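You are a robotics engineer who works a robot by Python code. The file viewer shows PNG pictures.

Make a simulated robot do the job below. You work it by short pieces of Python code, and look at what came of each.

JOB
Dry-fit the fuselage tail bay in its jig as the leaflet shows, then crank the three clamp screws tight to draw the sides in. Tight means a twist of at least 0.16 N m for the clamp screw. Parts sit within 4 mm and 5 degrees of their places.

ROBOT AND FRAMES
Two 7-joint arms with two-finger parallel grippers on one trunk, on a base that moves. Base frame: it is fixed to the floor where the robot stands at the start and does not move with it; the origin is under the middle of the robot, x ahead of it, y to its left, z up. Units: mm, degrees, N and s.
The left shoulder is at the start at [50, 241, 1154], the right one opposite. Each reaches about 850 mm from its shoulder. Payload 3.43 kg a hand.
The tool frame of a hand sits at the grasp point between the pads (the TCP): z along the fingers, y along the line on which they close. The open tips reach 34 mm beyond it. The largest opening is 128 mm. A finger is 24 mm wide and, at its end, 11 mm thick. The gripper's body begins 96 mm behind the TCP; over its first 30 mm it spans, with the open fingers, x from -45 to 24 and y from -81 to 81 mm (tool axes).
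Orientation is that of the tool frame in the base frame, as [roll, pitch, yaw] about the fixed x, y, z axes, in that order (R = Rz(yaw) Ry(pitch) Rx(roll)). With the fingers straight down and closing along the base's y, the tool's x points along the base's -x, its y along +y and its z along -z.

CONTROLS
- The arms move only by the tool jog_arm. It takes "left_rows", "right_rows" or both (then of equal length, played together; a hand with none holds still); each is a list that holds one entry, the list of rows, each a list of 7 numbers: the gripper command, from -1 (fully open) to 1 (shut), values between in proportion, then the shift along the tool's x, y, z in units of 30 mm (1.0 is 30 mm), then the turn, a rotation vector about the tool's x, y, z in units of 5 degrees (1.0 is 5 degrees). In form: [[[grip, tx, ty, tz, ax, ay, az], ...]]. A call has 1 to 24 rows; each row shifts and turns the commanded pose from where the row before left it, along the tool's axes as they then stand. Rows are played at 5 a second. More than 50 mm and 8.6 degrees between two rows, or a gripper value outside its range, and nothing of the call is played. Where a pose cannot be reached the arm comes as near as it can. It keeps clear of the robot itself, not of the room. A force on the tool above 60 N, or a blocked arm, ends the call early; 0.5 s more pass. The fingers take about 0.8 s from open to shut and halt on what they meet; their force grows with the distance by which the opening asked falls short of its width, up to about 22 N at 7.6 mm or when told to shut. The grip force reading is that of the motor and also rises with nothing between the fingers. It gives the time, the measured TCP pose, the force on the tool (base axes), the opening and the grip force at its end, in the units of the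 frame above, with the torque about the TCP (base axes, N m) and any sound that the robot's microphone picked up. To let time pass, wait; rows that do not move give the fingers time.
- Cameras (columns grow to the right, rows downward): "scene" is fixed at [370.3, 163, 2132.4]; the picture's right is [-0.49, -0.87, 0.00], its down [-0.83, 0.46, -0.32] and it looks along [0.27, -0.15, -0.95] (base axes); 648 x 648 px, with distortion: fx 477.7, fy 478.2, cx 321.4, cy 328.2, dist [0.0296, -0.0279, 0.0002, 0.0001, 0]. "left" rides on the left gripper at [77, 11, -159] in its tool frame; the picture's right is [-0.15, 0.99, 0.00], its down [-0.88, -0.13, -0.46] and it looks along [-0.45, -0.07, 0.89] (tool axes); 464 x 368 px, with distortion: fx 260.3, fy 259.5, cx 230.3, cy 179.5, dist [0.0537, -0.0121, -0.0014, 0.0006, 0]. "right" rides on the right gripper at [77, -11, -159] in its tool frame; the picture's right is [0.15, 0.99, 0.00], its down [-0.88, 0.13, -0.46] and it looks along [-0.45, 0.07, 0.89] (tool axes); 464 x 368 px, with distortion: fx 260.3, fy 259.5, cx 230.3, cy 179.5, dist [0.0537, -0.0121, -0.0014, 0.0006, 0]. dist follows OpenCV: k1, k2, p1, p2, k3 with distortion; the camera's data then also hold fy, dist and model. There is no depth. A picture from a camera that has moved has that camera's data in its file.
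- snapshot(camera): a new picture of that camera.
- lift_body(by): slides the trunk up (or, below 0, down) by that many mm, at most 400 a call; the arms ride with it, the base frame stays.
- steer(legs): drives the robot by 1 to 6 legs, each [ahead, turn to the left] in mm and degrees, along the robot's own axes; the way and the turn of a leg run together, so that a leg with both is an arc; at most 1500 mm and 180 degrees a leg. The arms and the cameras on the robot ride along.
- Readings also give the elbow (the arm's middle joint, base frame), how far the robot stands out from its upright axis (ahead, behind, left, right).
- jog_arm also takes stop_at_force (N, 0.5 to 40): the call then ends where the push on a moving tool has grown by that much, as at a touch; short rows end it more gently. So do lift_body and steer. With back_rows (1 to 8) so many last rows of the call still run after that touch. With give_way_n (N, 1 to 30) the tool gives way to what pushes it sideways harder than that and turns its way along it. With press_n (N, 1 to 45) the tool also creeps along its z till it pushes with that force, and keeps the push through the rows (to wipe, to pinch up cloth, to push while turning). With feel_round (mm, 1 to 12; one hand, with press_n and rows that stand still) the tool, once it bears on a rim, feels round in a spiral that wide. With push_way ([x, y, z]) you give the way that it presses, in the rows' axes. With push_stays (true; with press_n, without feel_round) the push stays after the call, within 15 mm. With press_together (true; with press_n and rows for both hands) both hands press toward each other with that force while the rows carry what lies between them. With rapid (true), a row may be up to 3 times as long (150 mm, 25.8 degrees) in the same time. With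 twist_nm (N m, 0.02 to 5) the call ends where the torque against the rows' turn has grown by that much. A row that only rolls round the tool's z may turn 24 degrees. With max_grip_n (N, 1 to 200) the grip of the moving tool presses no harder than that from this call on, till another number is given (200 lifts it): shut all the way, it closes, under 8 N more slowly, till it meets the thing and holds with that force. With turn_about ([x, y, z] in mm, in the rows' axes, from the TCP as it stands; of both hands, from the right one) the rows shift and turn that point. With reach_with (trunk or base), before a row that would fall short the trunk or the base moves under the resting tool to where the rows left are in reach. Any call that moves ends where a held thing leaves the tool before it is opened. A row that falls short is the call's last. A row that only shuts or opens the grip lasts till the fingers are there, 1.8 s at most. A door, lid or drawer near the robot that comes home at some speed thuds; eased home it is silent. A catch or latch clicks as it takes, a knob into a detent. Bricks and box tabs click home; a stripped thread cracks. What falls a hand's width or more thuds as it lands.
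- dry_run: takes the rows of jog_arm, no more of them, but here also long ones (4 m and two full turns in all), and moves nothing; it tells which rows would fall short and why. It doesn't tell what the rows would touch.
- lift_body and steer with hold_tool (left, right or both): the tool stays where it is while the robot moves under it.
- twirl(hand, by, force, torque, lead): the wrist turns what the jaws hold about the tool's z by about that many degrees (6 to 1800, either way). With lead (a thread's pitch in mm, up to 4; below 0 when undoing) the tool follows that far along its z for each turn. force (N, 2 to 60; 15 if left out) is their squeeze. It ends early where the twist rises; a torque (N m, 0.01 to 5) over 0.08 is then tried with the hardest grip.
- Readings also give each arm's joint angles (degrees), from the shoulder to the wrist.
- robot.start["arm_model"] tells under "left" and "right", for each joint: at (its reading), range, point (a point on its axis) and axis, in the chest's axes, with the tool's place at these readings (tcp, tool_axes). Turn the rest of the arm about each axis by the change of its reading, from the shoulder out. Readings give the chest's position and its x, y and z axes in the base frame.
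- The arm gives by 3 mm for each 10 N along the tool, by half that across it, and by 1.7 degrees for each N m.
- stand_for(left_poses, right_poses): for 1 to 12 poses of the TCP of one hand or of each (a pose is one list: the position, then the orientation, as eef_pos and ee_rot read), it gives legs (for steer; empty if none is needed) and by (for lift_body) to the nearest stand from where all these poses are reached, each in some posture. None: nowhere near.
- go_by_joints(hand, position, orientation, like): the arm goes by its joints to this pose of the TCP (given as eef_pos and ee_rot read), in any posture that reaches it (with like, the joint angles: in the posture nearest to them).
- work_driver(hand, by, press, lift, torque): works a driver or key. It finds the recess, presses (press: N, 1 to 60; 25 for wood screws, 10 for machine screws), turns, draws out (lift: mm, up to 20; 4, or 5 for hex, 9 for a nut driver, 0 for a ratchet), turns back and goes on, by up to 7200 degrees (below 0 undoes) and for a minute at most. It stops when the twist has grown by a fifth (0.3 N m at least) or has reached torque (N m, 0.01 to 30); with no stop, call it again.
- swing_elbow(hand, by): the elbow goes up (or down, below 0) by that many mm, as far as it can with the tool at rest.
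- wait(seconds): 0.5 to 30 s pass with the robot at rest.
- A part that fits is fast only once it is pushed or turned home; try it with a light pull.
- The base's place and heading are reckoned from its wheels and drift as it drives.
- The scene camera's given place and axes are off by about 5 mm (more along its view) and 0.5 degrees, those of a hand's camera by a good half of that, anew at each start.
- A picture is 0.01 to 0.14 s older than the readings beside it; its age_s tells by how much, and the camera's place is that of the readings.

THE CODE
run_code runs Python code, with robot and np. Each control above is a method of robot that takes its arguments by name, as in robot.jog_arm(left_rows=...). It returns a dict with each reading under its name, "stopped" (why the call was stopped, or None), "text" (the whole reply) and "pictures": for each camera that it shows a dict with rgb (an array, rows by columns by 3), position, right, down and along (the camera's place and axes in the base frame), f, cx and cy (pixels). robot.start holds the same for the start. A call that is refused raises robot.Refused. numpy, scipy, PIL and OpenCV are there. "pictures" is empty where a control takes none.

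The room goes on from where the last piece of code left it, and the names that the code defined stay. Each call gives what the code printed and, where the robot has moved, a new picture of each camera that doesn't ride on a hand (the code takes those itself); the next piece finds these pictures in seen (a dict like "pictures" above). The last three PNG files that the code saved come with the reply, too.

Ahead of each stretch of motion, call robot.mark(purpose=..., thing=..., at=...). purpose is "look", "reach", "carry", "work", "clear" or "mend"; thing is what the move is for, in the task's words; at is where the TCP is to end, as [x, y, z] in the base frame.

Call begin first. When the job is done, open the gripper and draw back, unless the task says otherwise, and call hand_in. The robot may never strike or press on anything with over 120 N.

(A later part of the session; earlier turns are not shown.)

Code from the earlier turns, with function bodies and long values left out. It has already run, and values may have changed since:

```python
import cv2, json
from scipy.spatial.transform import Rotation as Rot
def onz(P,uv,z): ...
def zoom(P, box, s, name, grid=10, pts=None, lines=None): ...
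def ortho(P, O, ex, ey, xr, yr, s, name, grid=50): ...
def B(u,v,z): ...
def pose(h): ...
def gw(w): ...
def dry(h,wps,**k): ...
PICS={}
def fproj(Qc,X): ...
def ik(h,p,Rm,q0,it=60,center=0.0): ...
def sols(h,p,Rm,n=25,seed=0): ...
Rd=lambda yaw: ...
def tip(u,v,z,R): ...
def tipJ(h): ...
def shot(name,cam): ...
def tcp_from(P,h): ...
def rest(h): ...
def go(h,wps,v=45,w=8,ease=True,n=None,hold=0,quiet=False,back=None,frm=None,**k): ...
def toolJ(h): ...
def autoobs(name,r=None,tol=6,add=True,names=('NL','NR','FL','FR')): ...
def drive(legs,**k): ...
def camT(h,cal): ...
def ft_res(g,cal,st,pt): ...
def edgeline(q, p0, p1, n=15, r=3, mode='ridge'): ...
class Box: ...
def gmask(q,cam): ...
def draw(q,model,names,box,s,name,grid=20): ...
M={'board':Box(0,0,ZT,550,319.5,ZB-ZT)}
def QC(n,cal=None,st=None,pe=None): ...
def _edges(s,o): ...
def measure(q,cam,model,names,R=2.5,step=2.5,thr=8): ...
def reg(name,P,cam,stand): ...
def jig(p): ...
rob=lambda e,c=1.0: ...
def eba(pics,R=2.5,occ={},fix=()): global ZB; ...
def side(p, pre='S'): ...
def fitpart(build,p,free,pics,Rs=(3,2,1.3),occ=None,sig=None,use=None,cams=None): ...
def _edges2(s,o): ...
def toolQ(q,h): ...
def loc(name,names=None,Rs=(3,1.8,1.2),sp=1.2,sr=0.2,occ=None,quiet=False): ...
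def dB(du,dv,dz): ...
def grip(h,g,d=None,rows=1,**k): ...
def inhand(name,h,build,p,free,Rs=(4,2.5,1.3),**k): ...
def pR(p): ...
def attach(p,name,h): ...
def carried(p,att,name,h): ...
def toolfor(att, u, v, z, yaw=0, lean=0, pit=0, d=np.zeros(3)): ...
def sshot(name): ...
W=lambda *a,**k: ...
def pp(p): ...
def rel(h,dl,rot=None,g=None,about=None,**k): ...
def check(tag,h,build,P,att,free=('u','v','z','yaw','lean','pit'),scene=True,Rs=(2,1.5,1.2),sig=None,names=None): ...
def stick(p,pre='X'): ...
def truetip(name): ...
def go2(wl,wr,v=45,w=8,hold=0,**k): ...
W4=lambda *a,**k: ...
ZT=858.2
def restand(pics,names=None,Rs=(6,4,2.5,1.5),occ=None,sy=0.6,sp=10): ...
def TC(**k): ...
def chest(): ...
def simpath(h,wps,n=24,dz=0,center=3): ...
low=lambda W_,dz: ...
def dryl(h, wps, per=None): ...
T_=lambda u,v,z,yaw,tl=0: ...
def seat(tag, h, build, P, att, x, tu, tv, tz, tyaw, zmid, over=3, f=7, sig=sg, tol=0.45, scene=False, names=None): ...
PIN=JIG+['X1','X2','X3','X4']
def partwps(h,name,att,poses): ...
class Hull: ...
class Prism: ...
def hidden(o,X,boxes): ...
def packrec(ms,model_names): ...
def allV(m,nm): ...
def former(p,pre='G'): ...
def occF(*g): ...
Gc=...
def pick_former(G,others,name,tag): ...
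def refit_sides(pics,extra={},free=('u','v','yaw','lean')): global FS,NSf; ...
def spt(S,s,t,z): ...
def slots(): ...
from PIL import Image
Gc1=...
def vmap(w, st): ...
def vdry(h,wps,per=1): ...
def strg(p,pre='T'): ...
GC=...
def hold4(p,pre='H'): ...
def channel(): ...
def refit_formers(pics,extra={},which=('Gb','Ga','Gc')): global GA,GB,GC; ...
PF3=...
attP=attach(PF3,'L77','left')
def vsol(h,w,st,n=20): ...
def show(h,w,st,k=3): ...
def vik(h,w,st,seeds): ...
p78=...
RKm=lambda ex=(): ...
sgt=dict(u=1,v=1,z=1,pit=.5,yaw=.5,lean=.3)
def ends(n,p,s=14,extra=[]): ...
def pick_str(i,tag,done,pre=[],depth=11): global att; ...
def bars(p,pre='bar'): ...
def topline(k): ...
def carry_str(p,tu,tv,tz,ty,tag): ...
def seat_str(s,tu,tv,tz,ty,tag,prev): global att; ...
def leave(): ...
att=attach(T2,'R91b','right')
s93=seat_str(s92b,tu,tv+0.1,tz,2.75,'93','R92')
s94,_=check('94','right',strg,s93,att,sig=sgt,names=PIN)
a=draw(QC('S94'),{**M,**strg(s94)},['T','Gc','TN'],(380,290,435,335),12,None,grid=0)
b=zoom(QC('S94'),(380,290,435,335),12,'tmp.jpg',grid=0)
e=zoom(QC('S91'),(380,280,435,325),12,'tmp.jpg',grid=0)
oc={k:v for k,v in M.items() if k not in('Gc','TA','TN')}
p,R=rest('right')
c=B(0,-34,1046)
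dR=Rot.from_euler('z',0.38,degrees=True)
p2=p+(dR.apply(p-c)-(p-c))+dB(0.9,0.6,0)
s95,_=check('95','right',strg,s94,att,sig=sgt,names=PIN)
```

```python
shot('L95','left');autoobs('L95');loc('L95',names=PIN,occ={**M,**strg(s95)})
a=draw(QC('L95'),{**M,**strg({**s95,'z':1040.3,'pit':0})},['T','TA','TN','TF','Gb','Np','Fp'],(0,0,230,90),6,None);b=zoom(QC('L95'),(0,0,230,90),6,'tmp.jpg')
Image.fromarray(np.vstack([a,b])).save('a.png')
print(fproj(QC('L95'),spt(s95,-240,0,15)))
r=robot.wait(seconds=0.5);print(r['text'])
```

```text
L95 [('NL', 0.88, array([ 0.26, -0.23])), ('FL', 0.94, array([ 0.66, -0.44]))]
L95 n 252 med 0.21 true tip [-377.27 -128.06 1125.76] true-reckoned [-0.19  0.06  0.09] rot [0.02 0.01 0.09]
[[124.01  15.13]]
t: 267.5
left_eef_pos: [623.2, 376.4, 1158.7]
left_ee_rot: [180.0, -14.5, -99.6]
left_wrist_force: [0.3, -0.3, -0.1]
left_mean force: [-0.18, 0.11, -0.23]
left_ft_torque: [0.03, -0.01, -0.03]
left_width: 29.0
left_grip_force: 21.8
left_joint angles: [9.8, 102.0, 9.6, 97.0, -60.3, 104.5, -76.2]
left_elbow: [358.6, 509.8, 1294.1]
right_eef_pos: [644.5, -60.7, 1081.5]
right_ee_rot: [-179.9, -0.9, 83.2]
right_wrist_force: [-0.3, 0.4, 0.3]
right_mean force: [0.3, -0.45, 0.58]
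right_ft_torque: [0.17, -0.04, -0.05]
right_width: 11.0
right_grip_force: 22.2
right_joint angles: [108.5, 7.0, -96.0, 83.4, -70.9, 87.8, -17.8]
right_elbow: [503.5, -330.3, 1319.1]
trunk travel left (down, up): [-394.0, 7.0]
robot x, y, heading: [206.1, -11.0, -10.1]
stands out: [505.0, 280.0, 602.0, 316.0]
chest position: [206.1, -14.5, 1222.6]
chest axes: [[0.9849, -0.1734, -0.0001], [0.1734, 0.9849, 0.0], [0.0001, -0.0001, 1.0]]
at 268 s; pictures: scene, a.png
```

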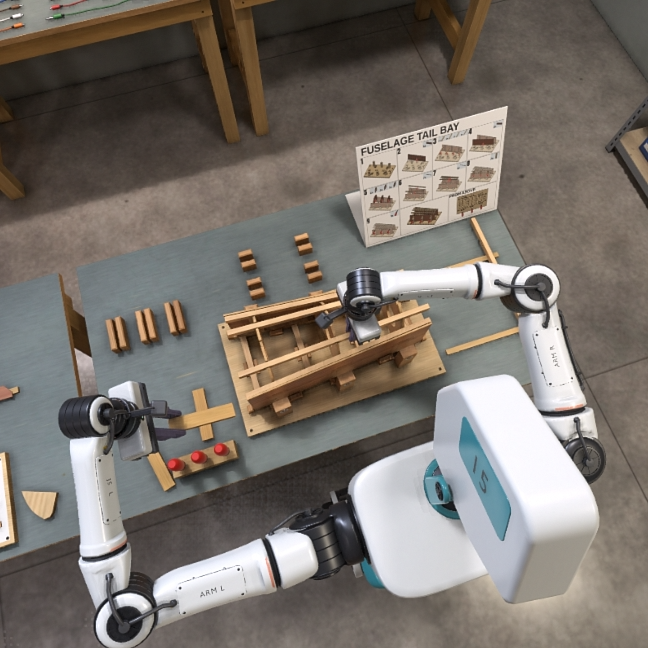

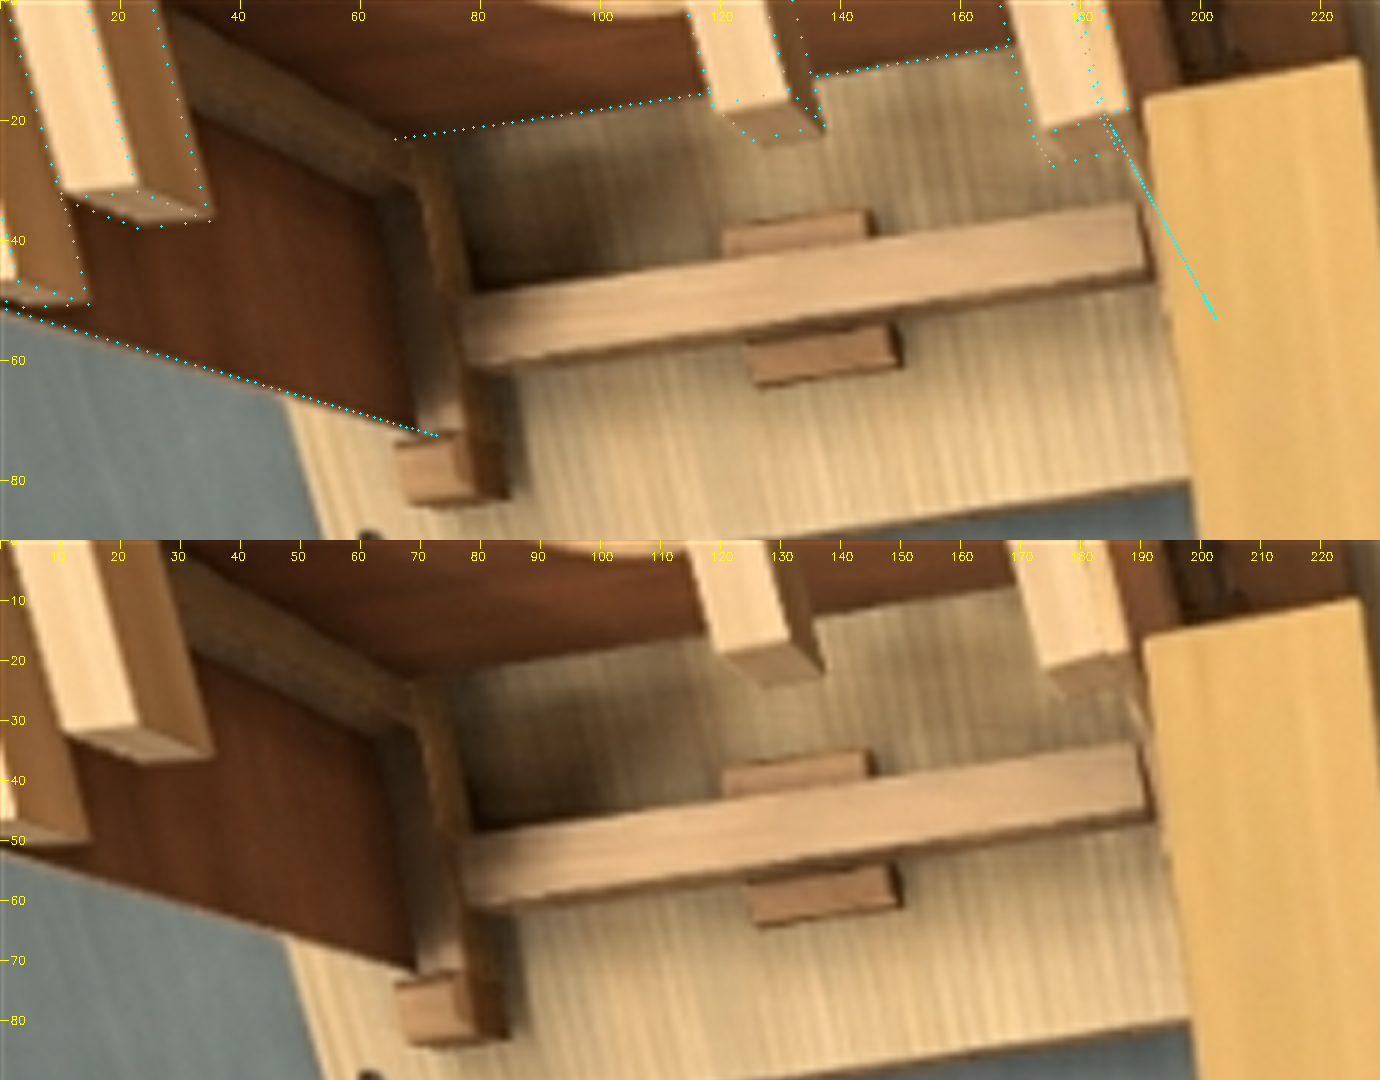

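```python
TB={**s95,'z':1040.3,'pit':0,'lean':0};M.update(strg(TB,'TB'))
pre=leave()
T3=pick_str(3,'96',(0,1,2),pre=pre)
```

```text
t=268.2 stopped=None
 right J=[  41.85  -33.88 1081.1 ] rot=[-179.7, -0.4, 83.0] F=[0.6, 0.1, 0.6] T=[-0.01, 0.02, -0.03] w=20.1 gf=0.2 q=[108.6, 6.5, -96.1, 83.1, -70.8, 88.2, -17.8] tip [  41.62  -34.07 1047.1 ]
every row is in reach
R96a []
R96a n 125 med 0.16 true tip [528.42  53.36 893.72] true-reckoned [-0.02  0.81  0.68] rot [ 0.09 -0.05  0.13]
{'R96a': (122, 0.24)}
u=530.56(0.09) yaw=89.94(0.08)
e [  2.18  -3.51 -20.92]
t=274.2 stopped=None
 right J=[529.23  48.58 910.7 ] rot=[179.9, 0.0, 170.4] F=[0.4, 0.4, -0.2] T=[-0.02, -0.03, 0.03] w=11.0 gf=21.9 q=[84.1, 58.1, -96.4, 69.1, -88.7, 78.2, -169.3] tip [529.17  48.58 876.7 ]
R96b []
R96b n 121 med 0.08 true tip [530.74  49.46 876.24] true-reckoned [0.02 0.29 0.3 ] rot [ 0.03 -0.07  0.13]
{'R96b': (45, 0.12)}
u=530.25(0.11) yaw=89.77(0.16)
(array([41.6 ,  0.58, 43.96]), array([[-1.  , -0.01,  0.  ],
       [-0.01,  1.  ,  0.  ],
       [-0.  ,  0.  , -1.  ]]))
at 274 s; pictures: scene, a.png
```

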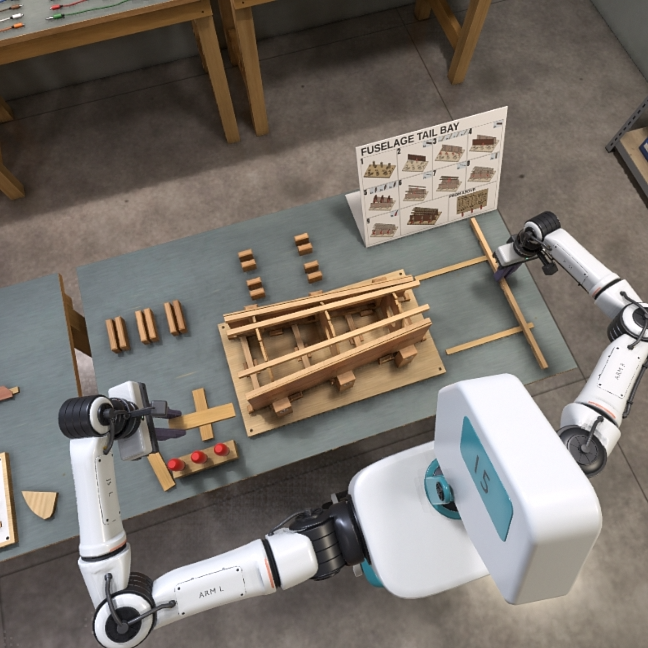

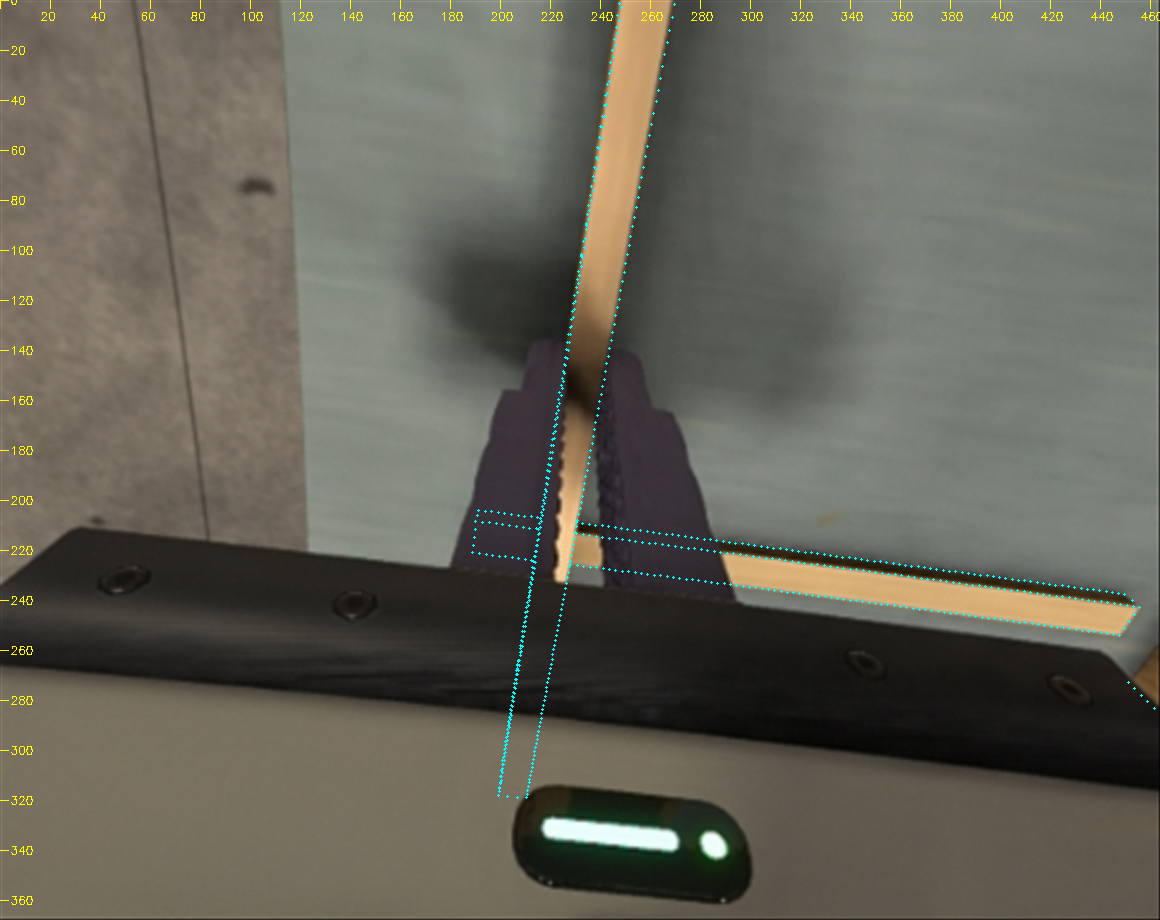

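```python
T3['yaw']+=0.3;att=attach(T3,'R96b','right');d=np.zeros(3)
tu,tv,tz,ty=topline(0);print(tu,tv,tz,ty);tv=9.35;ty=0.4;tu=-0.4
s97=carry_str(T3,tu,tv,tz,ty,'97')
shot('L97','left');loc('L97',names=PIN,occ={**M,**strg(s97)})
s97b=fitpart(strg,s97,['u','v','z','yaw','pit'],['R97','S97','L97'],Rs=(2,1.5,1.2),sig=sgt)
a=draw(QC('L97'),{**M,**strg(s97b)},['T','TA','TB','TN','TF','Gb','Np','Fp'],(0,0,230,90),6,'a.png')
```

```text
notches [[-170.2, 7.7, 1055.8], [-0.6, 9.7, 1055.8], [169.7, 9.7, 1055.8]] resid [-0.33  0.66 -0.33]
-0.3544416313258802 9.030845765715585 1051.7992314869525 0.3407841559267165
every row is in reach
t=279.3 stopped=None
 right J=[  41.11    4.55 1112.6 ] rot=[179.5, 0.3, 80.9] F=[0.4, -0.7, -0.7] T=[-0.05, 0.02, -0.01] w=11.0 gf=22.1 q=[107.4, 3.2, -92.0, 71.2, -73.6, 94.6, -22.5] 
  tip [  42.01    4.57 1078.54] err [ 0.71 -4.73 -1.2 ] rot [-0.2  -0.31  0.1 ] settle [ 0.83 -0.21 -0.07] cmd-meas before [-0.1  -0.13 -3.82]
   ["right joints allow a turn about the tool's z of: [220.0, -150.0]"]
R97 n 301 med 0.21 true tip [  40.98    5.78 1078.47] true-reckoned [-1.02  1.21 -0.07] rot [-0.05  0.06  0.1 ]
carried u=-0.61 v=5.94 z=1068.47 yaw=0.60 lean=0.29 pit=-0.09
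{'R97': (41, 0.31), 'S97': (170, 0.07)}
u=-0.45(0.92) v=6.16(0.14) z=1067.54(0.61) yaw=0.50(0.14) lean=0.39(0.29) pit=-0.40(0.42)
L97 n 253 med 0.20 true tip [-377.11 -127.7  1125.29] true-reckoned [ 0.07  0.25 -0.29] rot [ 0.02 -0.01  0.11]
{'R97': (45, 0.33), 'S97': (174, 0.07), 'L97': (23, 0.3)}
u=0.25(0.44) v=6.14(0.13) z=1067.37(0.57) yaw=0.53(0.11) pit=-0.32(0.28)
at 279 s; pictures: scene, b.png, a.png
```

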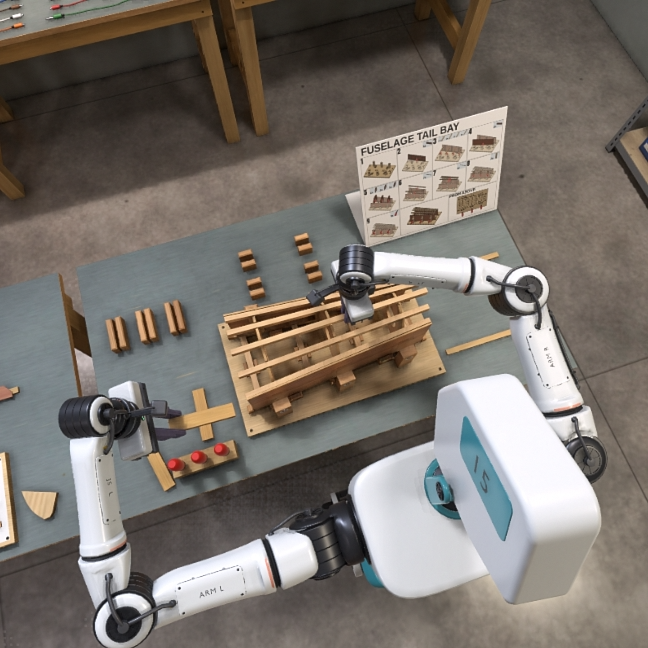

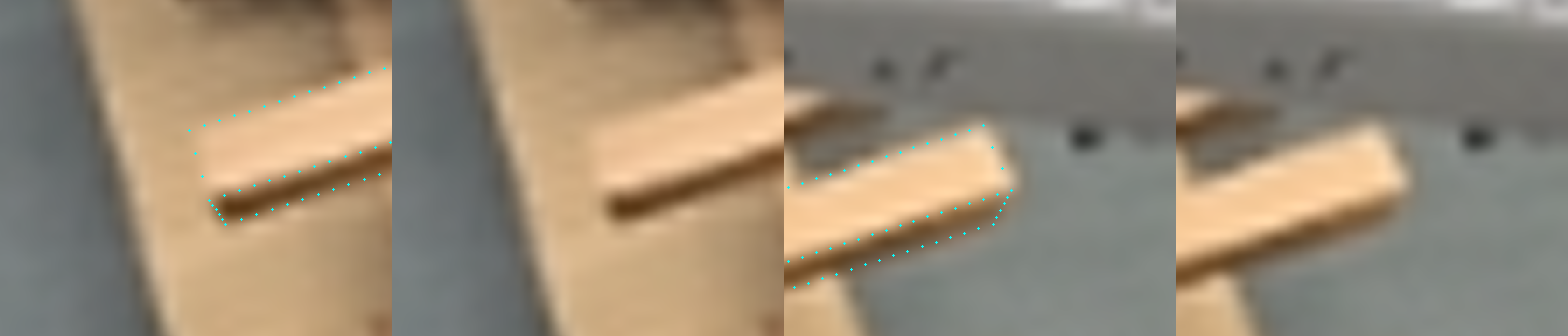

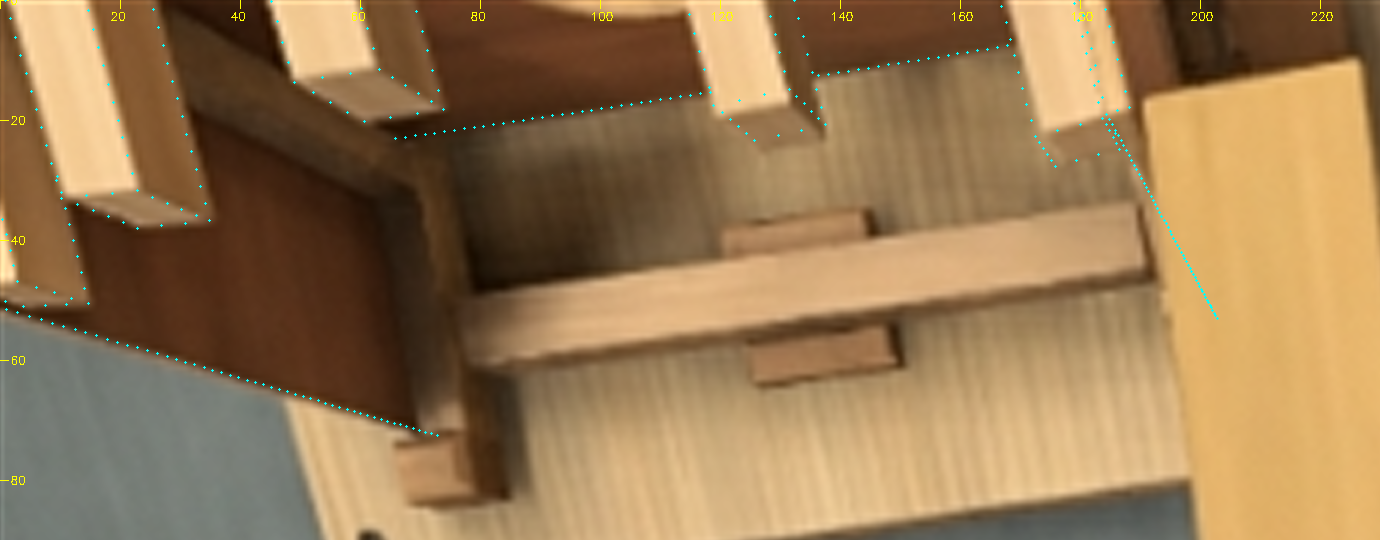

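```python
s97c={**s97b,'z':1067.8,'pit':-0.15,'lean':0.3};att=attach(s97c,'R97','right')
wps=partwps('right','R97',att,[(tu+0.2,tv-0.4,1065.3,ty)])
r=go('right',wps,n=2,ease=False,stop_at_force=3)
s98,_=check('98','right',strg,s97c,att,sig=sgt,names=PIN)
shot('L98','left');loc('L98',names=PIN,occ={**M,**strg(s98)},quiet=True)
s98=fitpart(strg,s98,['u','v','z','yaw','pit'],['R98','S98','L98'],Rs=(2,1.5,1.2),sig=sgt)
```

```text
t=280.2 stopped=None
 right J=[  41.09    8.2  1109.8 ] rot=[-179.9, 0.0, 80.8] F=[-0.6, -0.3, -0.5] T=[-0.02, 0.01, 0.03] w=11.0 gf=22.4 q=[106.9, 2.9, -92.1, 69.7, -73.6, 94.7, -23.7] 
  tip [  41.78    7.93 1075.82] err [ 0.24  0.72 -0.11] rot [0.11 0.2  0.08] settle [ 0.76 -0.19  0.02] cmd-meas before [-0.71  4.73  1.2 ]
   ["right joints allow a turn about the tool's z of: [220.0, -150.0]"]
R98 n 303 med 0.20 true tip [  41.08    9.78 1075.79] true-reckoned [-0.7   1.84 -0.03] rot [0.04 0.04 0.13]
carried u=0.31 v=10.06 z=1065.27 yaw=0.52 lean=-0.13 pit=0.06
{'R98': (44, 0.32), 'S98': (171, 0.07)}
u=0.32(0.87) v=10.12(0.13) z=1065.07(0.60) yaw=0.55(0.14) lean=-0.02(0.29) pit=-0.22(0.40)
{'R98': (44, 0.3), 'S98': (171, 0.08), 'L98': (23, 0.2)}
u=0.34(0.44) v=10.11(0.13) z=1065.12(0.56) yaw=0.54(0.11) pit=-0.21(0.27)
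at 280 s; pictures: scene
```

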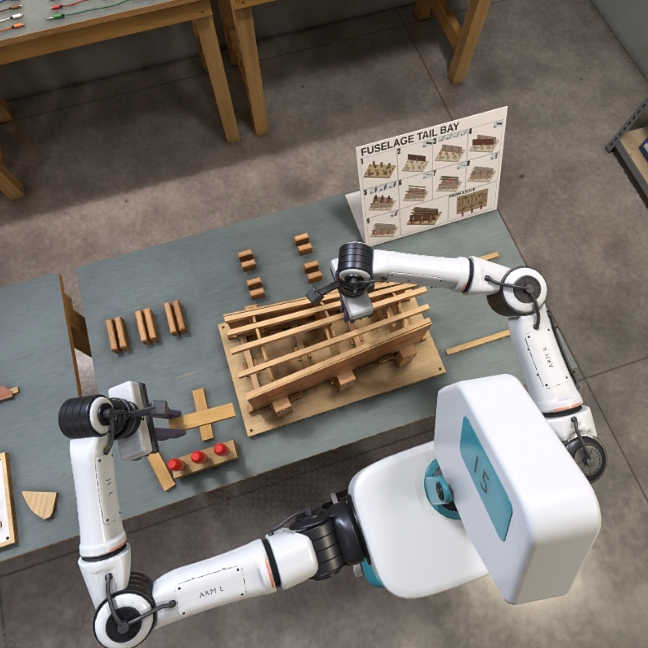

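```python
att=attach(s98,'R98','right')
wps=partwps('right','R98',att,[(0,9.7,1063.5,0.43,0,-0.1),(0,9.7,1048.5,0.43,0,-0.1)])
r=go('right',wps,v=2,ease=False,stop_at_force=4)
s99,_=check('99','right',strg,s98,att,sig=sgt,names=PIN)
shot('L99','left');loc('L99',names=PIN,occ={**M,**strg(s99)},quiet=True)
s99=fitpart(strg,s99,['u','v','z','yaw','pit'],['R99','S99','L99'],Rs=(2,1.5,1.2),sig=sgt)
a=draw(QC('L99'),{**M,**strg({**s99,'z':1051.8,'pit':0})},['T','TA','TB','TN','TF','Gb','Np','Fp'],(0,0,230,90),6,'a.png')
Image.fromarray(ends('S99',{**s99,'z':1051.8,'pit':0})).save('b.png')
```

```text
t=282.1 stopped=stopped in row 7 (right hand): the force on the tool changed by as much as was asked; the commanded pose now lies on the row's line, as far along as the tool got
 right J=[  40.05    8.33 1102.7 ] rot=[-179.9, 0.0, 80.7] F=[-1.3, -0.3, -0.1] T=[-0.05, -0.01, -0.01] w=11.0 gf=21.8 q=[106.2, 2.8, -92.5, 69.9, -74.1, 94.0, -23.4] 
  tip [  39.91    8.95 1067.75] err [-1.68  1.49  8.63] rot [-0.2   0.01 -0.01] settle [-0.13  0.68 -0.95] cmd-meas before [-0.24 -0.72  0.11]
   ["right joints allow a turn about the tool's z of: [220.0, -150.0]", "stopped in row 7 (right hand): the force on the tool changed by as much as was asked; the commanded pose now lies on the row's line, as far along as the tool got"]
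R99 n 277 med 0.19 true tip [  39.81   10.19 1067.85] true-reckoned [-0.1   1.24  0.1 ] rot [-0.02  0.04  0.16]
carried u=-0.92 v=10.59 z=1057.11 yaw=0.45 lean=-0.03 pit=-0.31
{'R99': (56, 0.42), 'S99': (167, 0.07)}
u=-0.83(0.90) v=10.42(0.13) z=1057.28(0.59) yaw=0.50(0.13) lean=0.15(0.28) pit=-0.65(0.40)
{'R99': (55, 0.43), 'S99': (167, 0.07), 'L99': (25, 0.28)}
u=-0.89(0.43) v=10.40(0.13) z=1057.44(0.56) yaw=0.46(0.11) pit=-0.71(0.26)
at 282 s; pictures: scene, a.png, b.png
```

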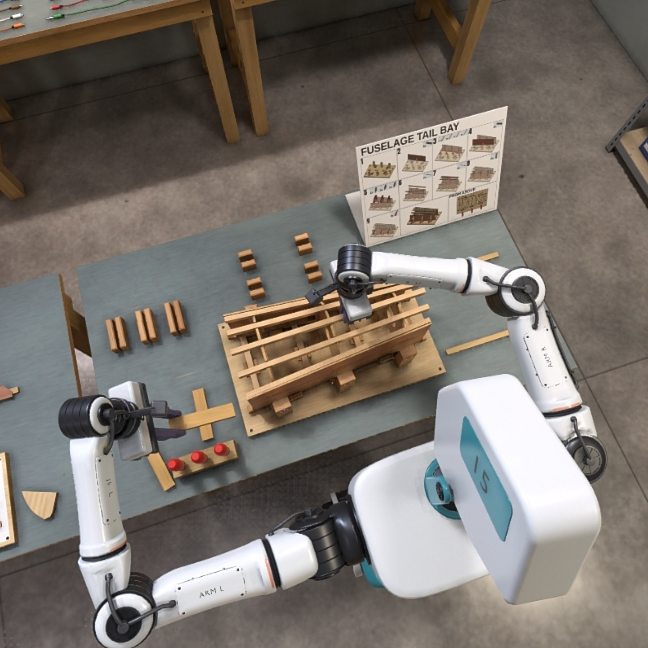

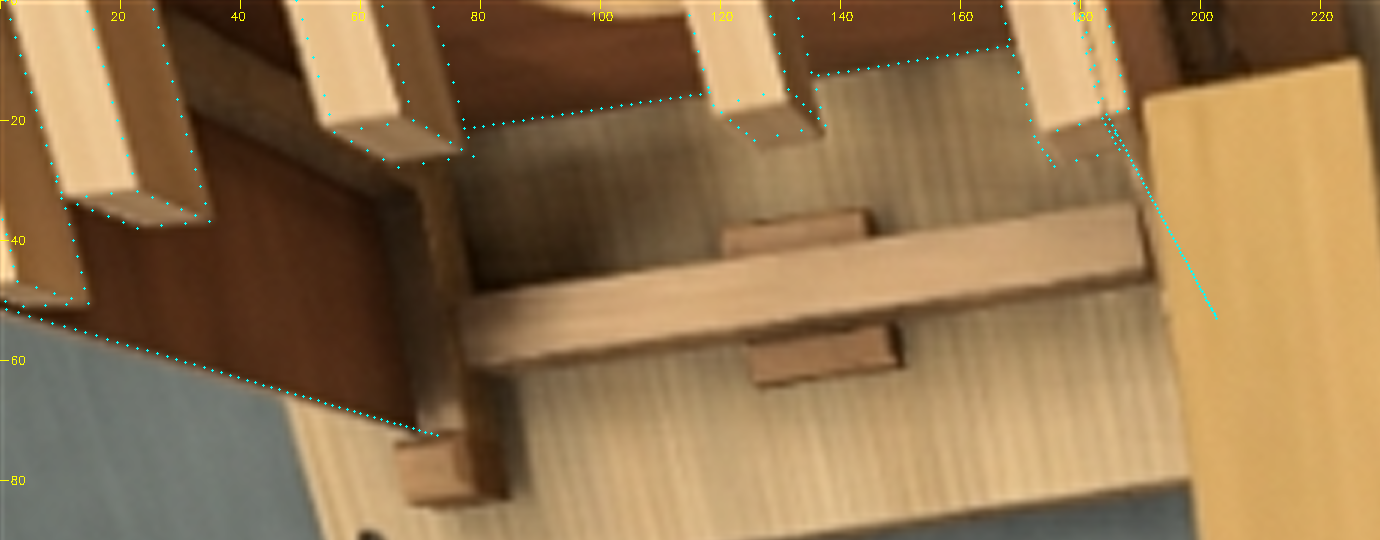

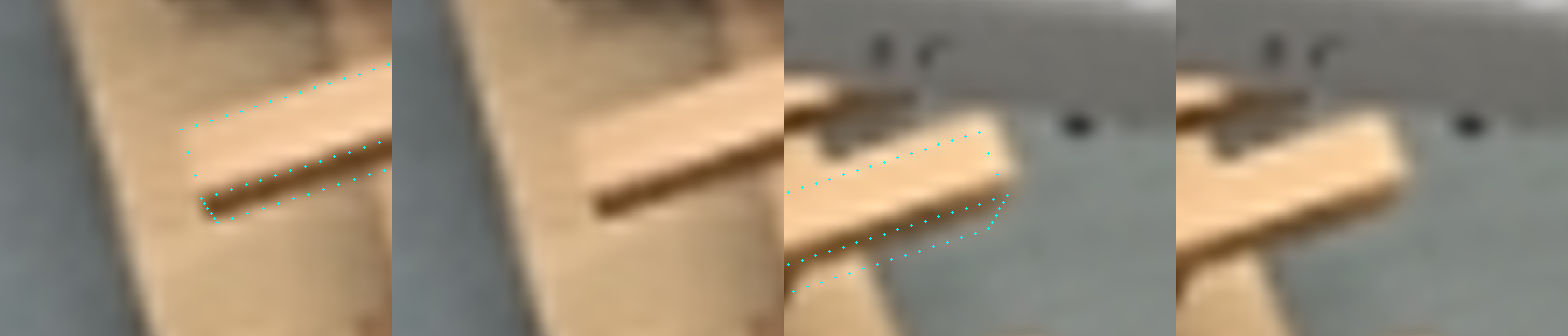

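```python
p,R=rest('right');c=B(0,10,1057);dR=Rot.from_euler('z',-0.12,degrees=True)
p2=p+(dR.apply(p-c)-(p-c))+dB(0.5,-1.0,0)
r=go('right',[(p2+[0,0,0.8],dR*R),(p2+[0,0,-9.5],dR*R)],v=1.7,ease=False,stop_at_force=5)
s100,_=check('100','right',strg,s99,att,sig=sgt,names=PIN)
shot('L100','left');loc('L100',names=PIN,occ={**M,**strg(s100)},quiet=True)
s100=fitpart(strg,s100,['u','v','z','yaw','pit'],['R100','S100','L100'],Rs=(2,1.5,1.2),sig=sgt)
a=draw(QC('L100'),{**M,**strg({**s100,'z':1051.8,'pit':0})},['T','TA','TB','TN','TF','Gb','Np','Fp'],(0,0,230,90),6,'a.png')
Image.fromarray(ends('S100',{**s100,'z':1051.8,'pit':0})).save('b.png')
```

```text
t=283.8 stopped=None
 right J=[  39.81    7.98 1094.3 ] rot=[-180.0, -0.4, 80.6] F=[0.5, -0.4, 4.6] T=[-0.05, 0.02, 0.01] w=11.0 gf=22.0 q=[105.4, 3.3, -92.8, 71.2, -74.7, 92.8, -22.7] 
  tip [  39.42    6.51 1059.82] err [-0.7  -1.38  1.56] rot [ 0.47 -0.14 -0.01] settle [-0.08 -1.44 -0.48] cmd-meas before [0. 0. 0.]
   ["right joints allow a turn about the tool's z of: [200.0, -150.0]"]
R100 n 265 med 0.20 true tip [  39.74    8.84 1059.95] true-reckoned [0.32 2.32 0.13] rot [ 0.09 -0.01  0.14]
carried u=-1.06 v=9.37 z=1049.52 yaw=0.30 lean=0.13 pit=0.13
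{'R100': (52, 0.43), 'S100': (167, 0.08)}
u=-0.99(0.90) v=9.31(0.13) z=1049.72(0.60) yaw=0.27(0.13) lean=0.32(0.28) pit=-0.23(0.40)
{'R100': (55, 0.44), 'S100': (167, 0.07), 'L100': (25, 0.19)}
u=-1.06(0.42) v=9.25(0.13) z=1049.93(0.56) yaw=0.22(0.11) pit=-0.39(0.27)
at 284 s; pictures: scene, a.png, b.png
```

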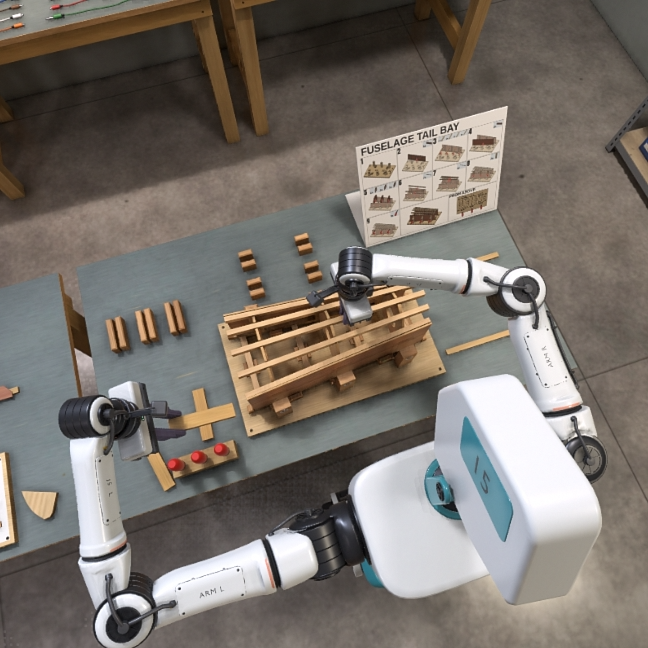

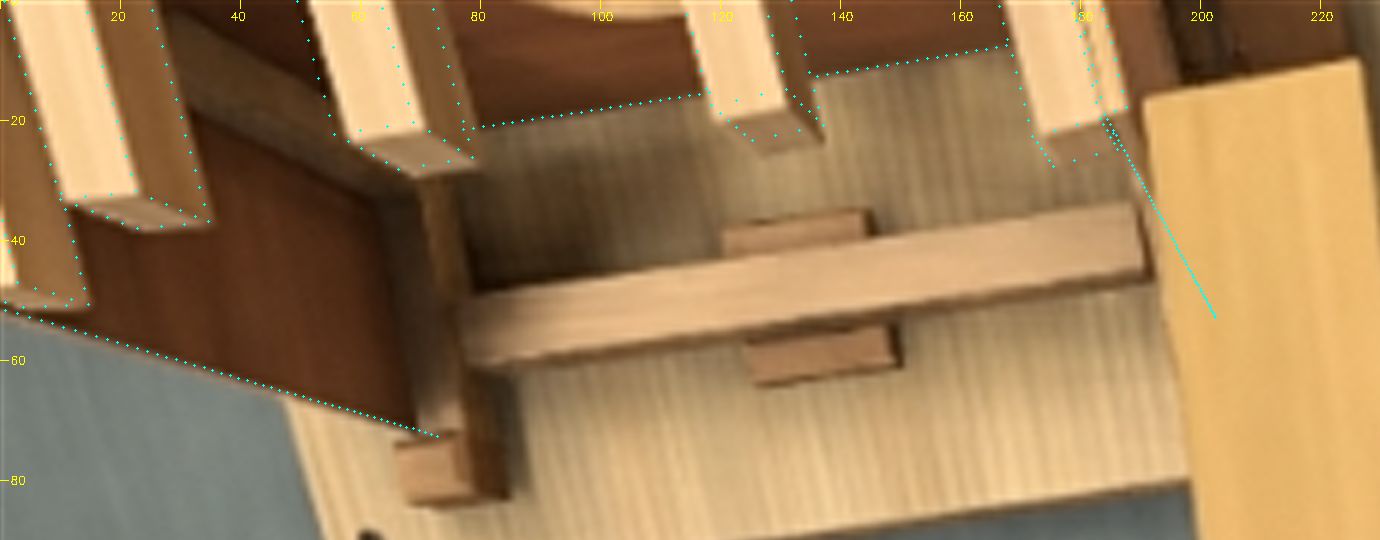

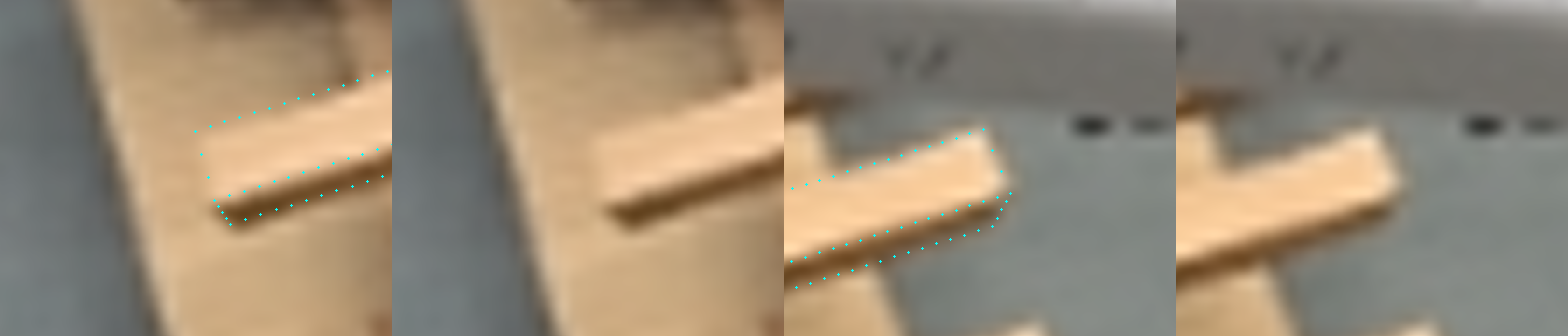

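```python
TC_={**s100,'z':1050.5,'pit':0,'lean':0};M.update(strg(TC_,'TC'))
robot.mark(purpose='clear',thing='centre stringer',at=list(B(330,-150,1165)))
grip('right',gw(22))
t0=tipJ('right');p,R=pose('right')
wps=[(p+[0,0,45],R),T_(150,-60,1125,-70),T_(330,-150,1130,-50)]
tx=dry('right',wps,n=24);print(tx)
if tx.startswith('every'): go('right',wps,v=45)
shot('R101','right');autoobs('R101');loc('R101',names=PIN);sshot('S101')
draw(QC('R101'),M,list(M),(0,0,464,368),2.5,'a.png')
X=np.array([-385,-187,930.])
for n in PICS:
    q=QC(n)
    if n[0]!='S' and (X-q['position'])@q['along']>50:
        uv=fproj(q,X)[0];dv=X-q['position']
        if 0<uv[0]<464 and 0<uv[1]<240: print(n,uv.round(),np.linalg.norm(dv).round(),'elev',np.degrees(np.arcsin(-dv[2]/np.linalg.norm(dv))).round())
```

```text
t=284.9 stopped=None
 right J=[  39.72    7.87 1094.3 ] rot=[-180.0, -0.4, 80.6] F=[-0.5, -0.1, -0.6] T=[-0.02, -0.01, 0.01] w=21.8 gf=0.0 q=[105.5, 3.4, -92.8, 71.4, -74.6, 92.8, -22.6] tip [  39.49    7.86 1060.3 ]
every row is in reach
t=287.3 stopped=None
 right J=[ 332.84 -151.83 1164.6 ] rot=[179.9, 0.1, 120.3] F=[-0.2, -0.3, -0.5] T=[0.02, -0.01, -0.02] w=21.8 gf=0.1 q=[110.8, 63.4, -76.3, 123.9, -62.9, 110.6, -63.6] 
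  tip [ 335.   -152.35 1129.97] err [ 5.   -2.39 -0.03] rot [-0.01 -0.07 -0.14] settle [ 2.16 -0.57 -0.63] cmd-meas before [ 0.67  1.49 -1.57]
   ["right joints allow a turn about the tool's z of: [240.0, -110.0]"]
R101 [('NR', 0.93, array([ 0.69, -1.58])), ('FR', 0.94, array([ 1.99, -1.02]))]
R101 n 261 med 0.18 true tip [ 334.2  -150.42 1129.29] true-reckoned [-0.8   1.93 -0.69] rot [0.01 0.03 0.2 ]
L0 [338. 184.] 528.0 elev 55.0
R0 [437. 223.] 773.0 elev 40.0
L22 [228. 193.] 189.0 elev 43.0
L60 [229. 157.] 445.0 elev 43.0
L79 [273. 140.] 408.0 elev 82.0
L95 [272. 140.] 408.0 elev 82.0
L97 [273. 140.] 408.0 elev 82.0
L98 [273. 140.] 408.0 elev 82.0
L99 [272. 140.] 408.0 elev 82.0
L100 [272. 140.] 408.0 elev 82.0
at 287 s; pictures: scene, a.png
```

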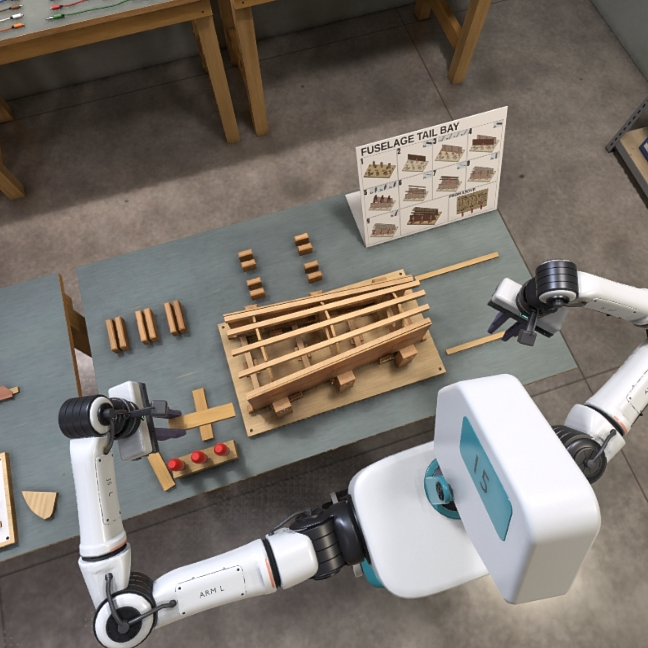

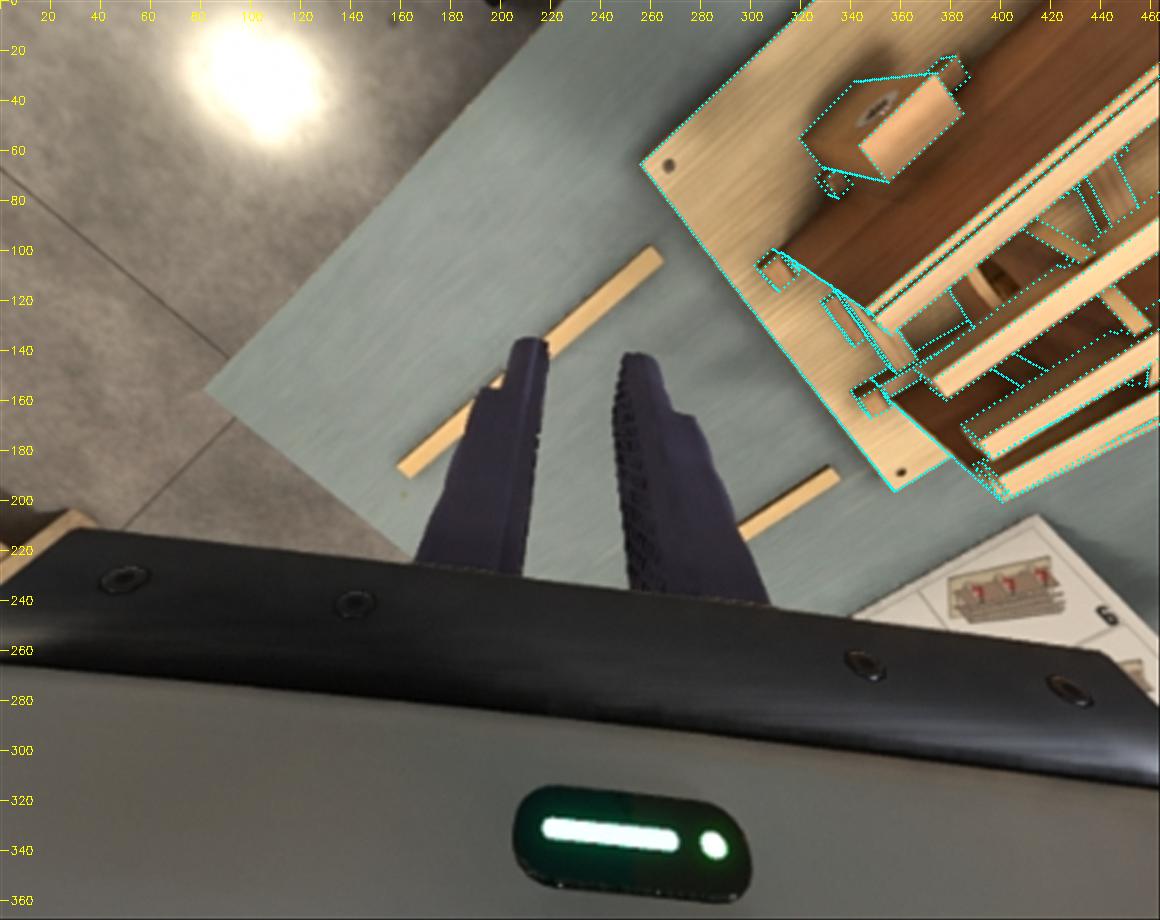

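```python
a=zoom(QC('L0'),(300,140,400,230),6,'tmp.jpg');b=zoom(QC('L100'),(230,80,320,230),3.6,'tmp.jpg');c=zoom(QC('S101'),(150,425,250,495),7.714,'tmp.jpg')
Image.fromarray(np.hstack([a[:539],b[:539],c[:539]])).save('a.png')
Image.fromarray(np.hstack([cv2.resize(PICS[n][0]['rgb'],None,fx=1.6,fy=1.6,interpolation=cv2.INTER_CUBIC) for n in('R3','R4')])).save('b.png')
a=zoom(QC('R101'),(310,10,400,90),10,'c.png')
```

```text
at 287 s; pictures: a.png, b.png, c.png
```

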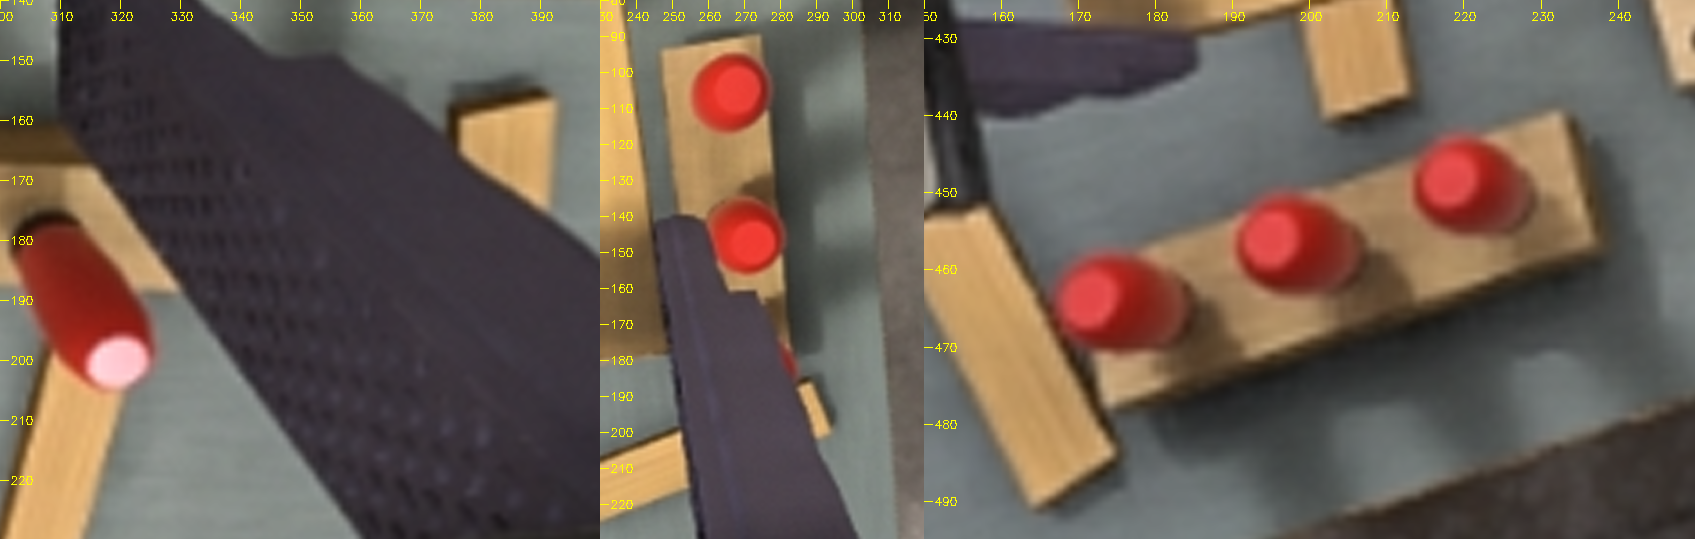

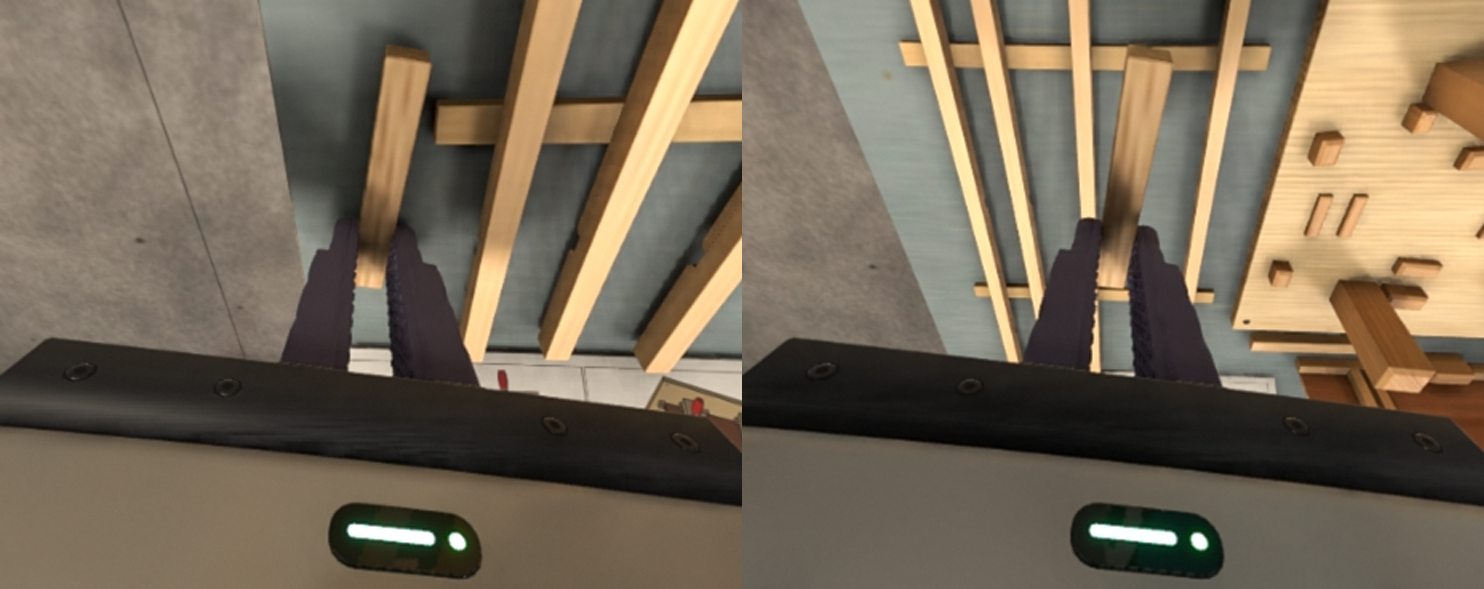

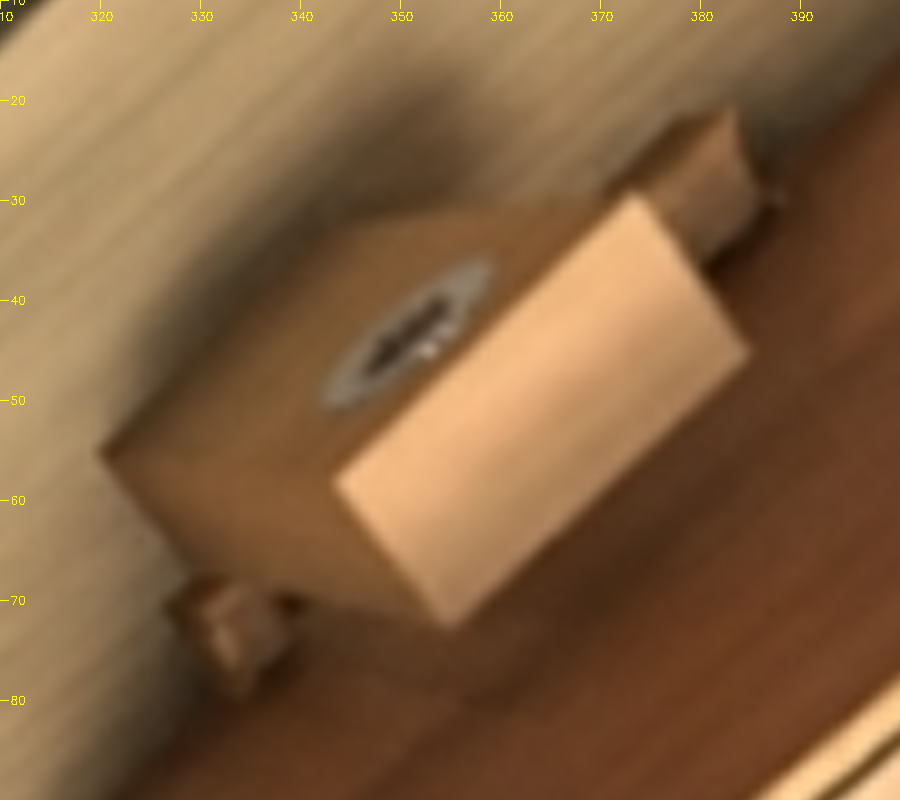

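```python
print(TC(L100=(267.5,105.3),S101=(217.8,448.7),L0=(319.5,200.2)))
print(TC(L100=(271.5,146.5),S101=(194.5,456.2)))
zt=TC(L100=(267.5,105.3),S101=(217.8,448.7),L0=(319.5,200.2))[0][2]
for uv in[(217.8,448.7),(194.5,456.2),(171.2,463.8)]: print(onz(QC('S101'),uv,zt))
print('block',TC(L100=(274.5,89.5),S101=(237.5,456.5)),TC(L100=(246.5,93.5),S101=(232.5,439.3)))
ob={**stick(carried(PF3,attP,'L100','left'),'H')}
P2=dict(u=-370,v=-67,z=ZT,L=134.3,w=29.4,h=11.8,yaw=90,pit=0,lean=0);P3=dict(u=-505,v=-155,z=ZT,L=134.3,w=29.4,h=11.8,yaw=100,pit=0,lean=0)
ortho(QC('S59'),[0,0,870],[1,0,0],[0,1,0],(-600,-260),(-260,40),3,'a.png',grid=20);
P2=fitpart(stick,P2,['u','v','yaw'],['S0','S28','S59'],occ={},Rs=(4,3,2,1.2))
P3=fitpart(stick,P3,['u','v','yaw'],['S0','S28','S59'],occ={},Rs=(4,3,2,1.2))
draw(QC('S59'),{**stick(P2,'A'),**stick(P3,'B')},['A','B'],(130,380,260,500),7,'b.png')
```

```text
(array([-336.15, -180.  ,  980.17]), [array([0.4, 0.1]), array([ 0. , -0.3]), array([ 0. , -0.1])])
(array([-390.62, -179.78,  979.68]), [array([0.4, 0.7]), array([ 0.4, -0.3])])
[-336.43 -180.72  980.17]
[-391.59 -180.28  980.17]
[-446.18 -180.05  980.17]
block (array([-309.9 , -202.21,  892.09]), [array([-0.2, -0.1]), array([-0.1,  0.1])]) (array([-310.2 , -157.85,  896.  ]), [array([0.2, 0.1]), array([ 0.1, -0.1])])
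{'S0': (65, 0.19), 'S28': (65, 0.19), 'S59': (63, 0.17)}
u=-372.32(0.20) v=-65.67(0.53) yaw=87.97(0.32)
{'S0': (65, 0.08), 'S28': (65, 0.08), 'S59': (59, 0.08)}
u=-508.78(0.22) v=-153.36(0.51) yaw=104.78(0.27)
at 287 s; pictures: a.png, b.png
```

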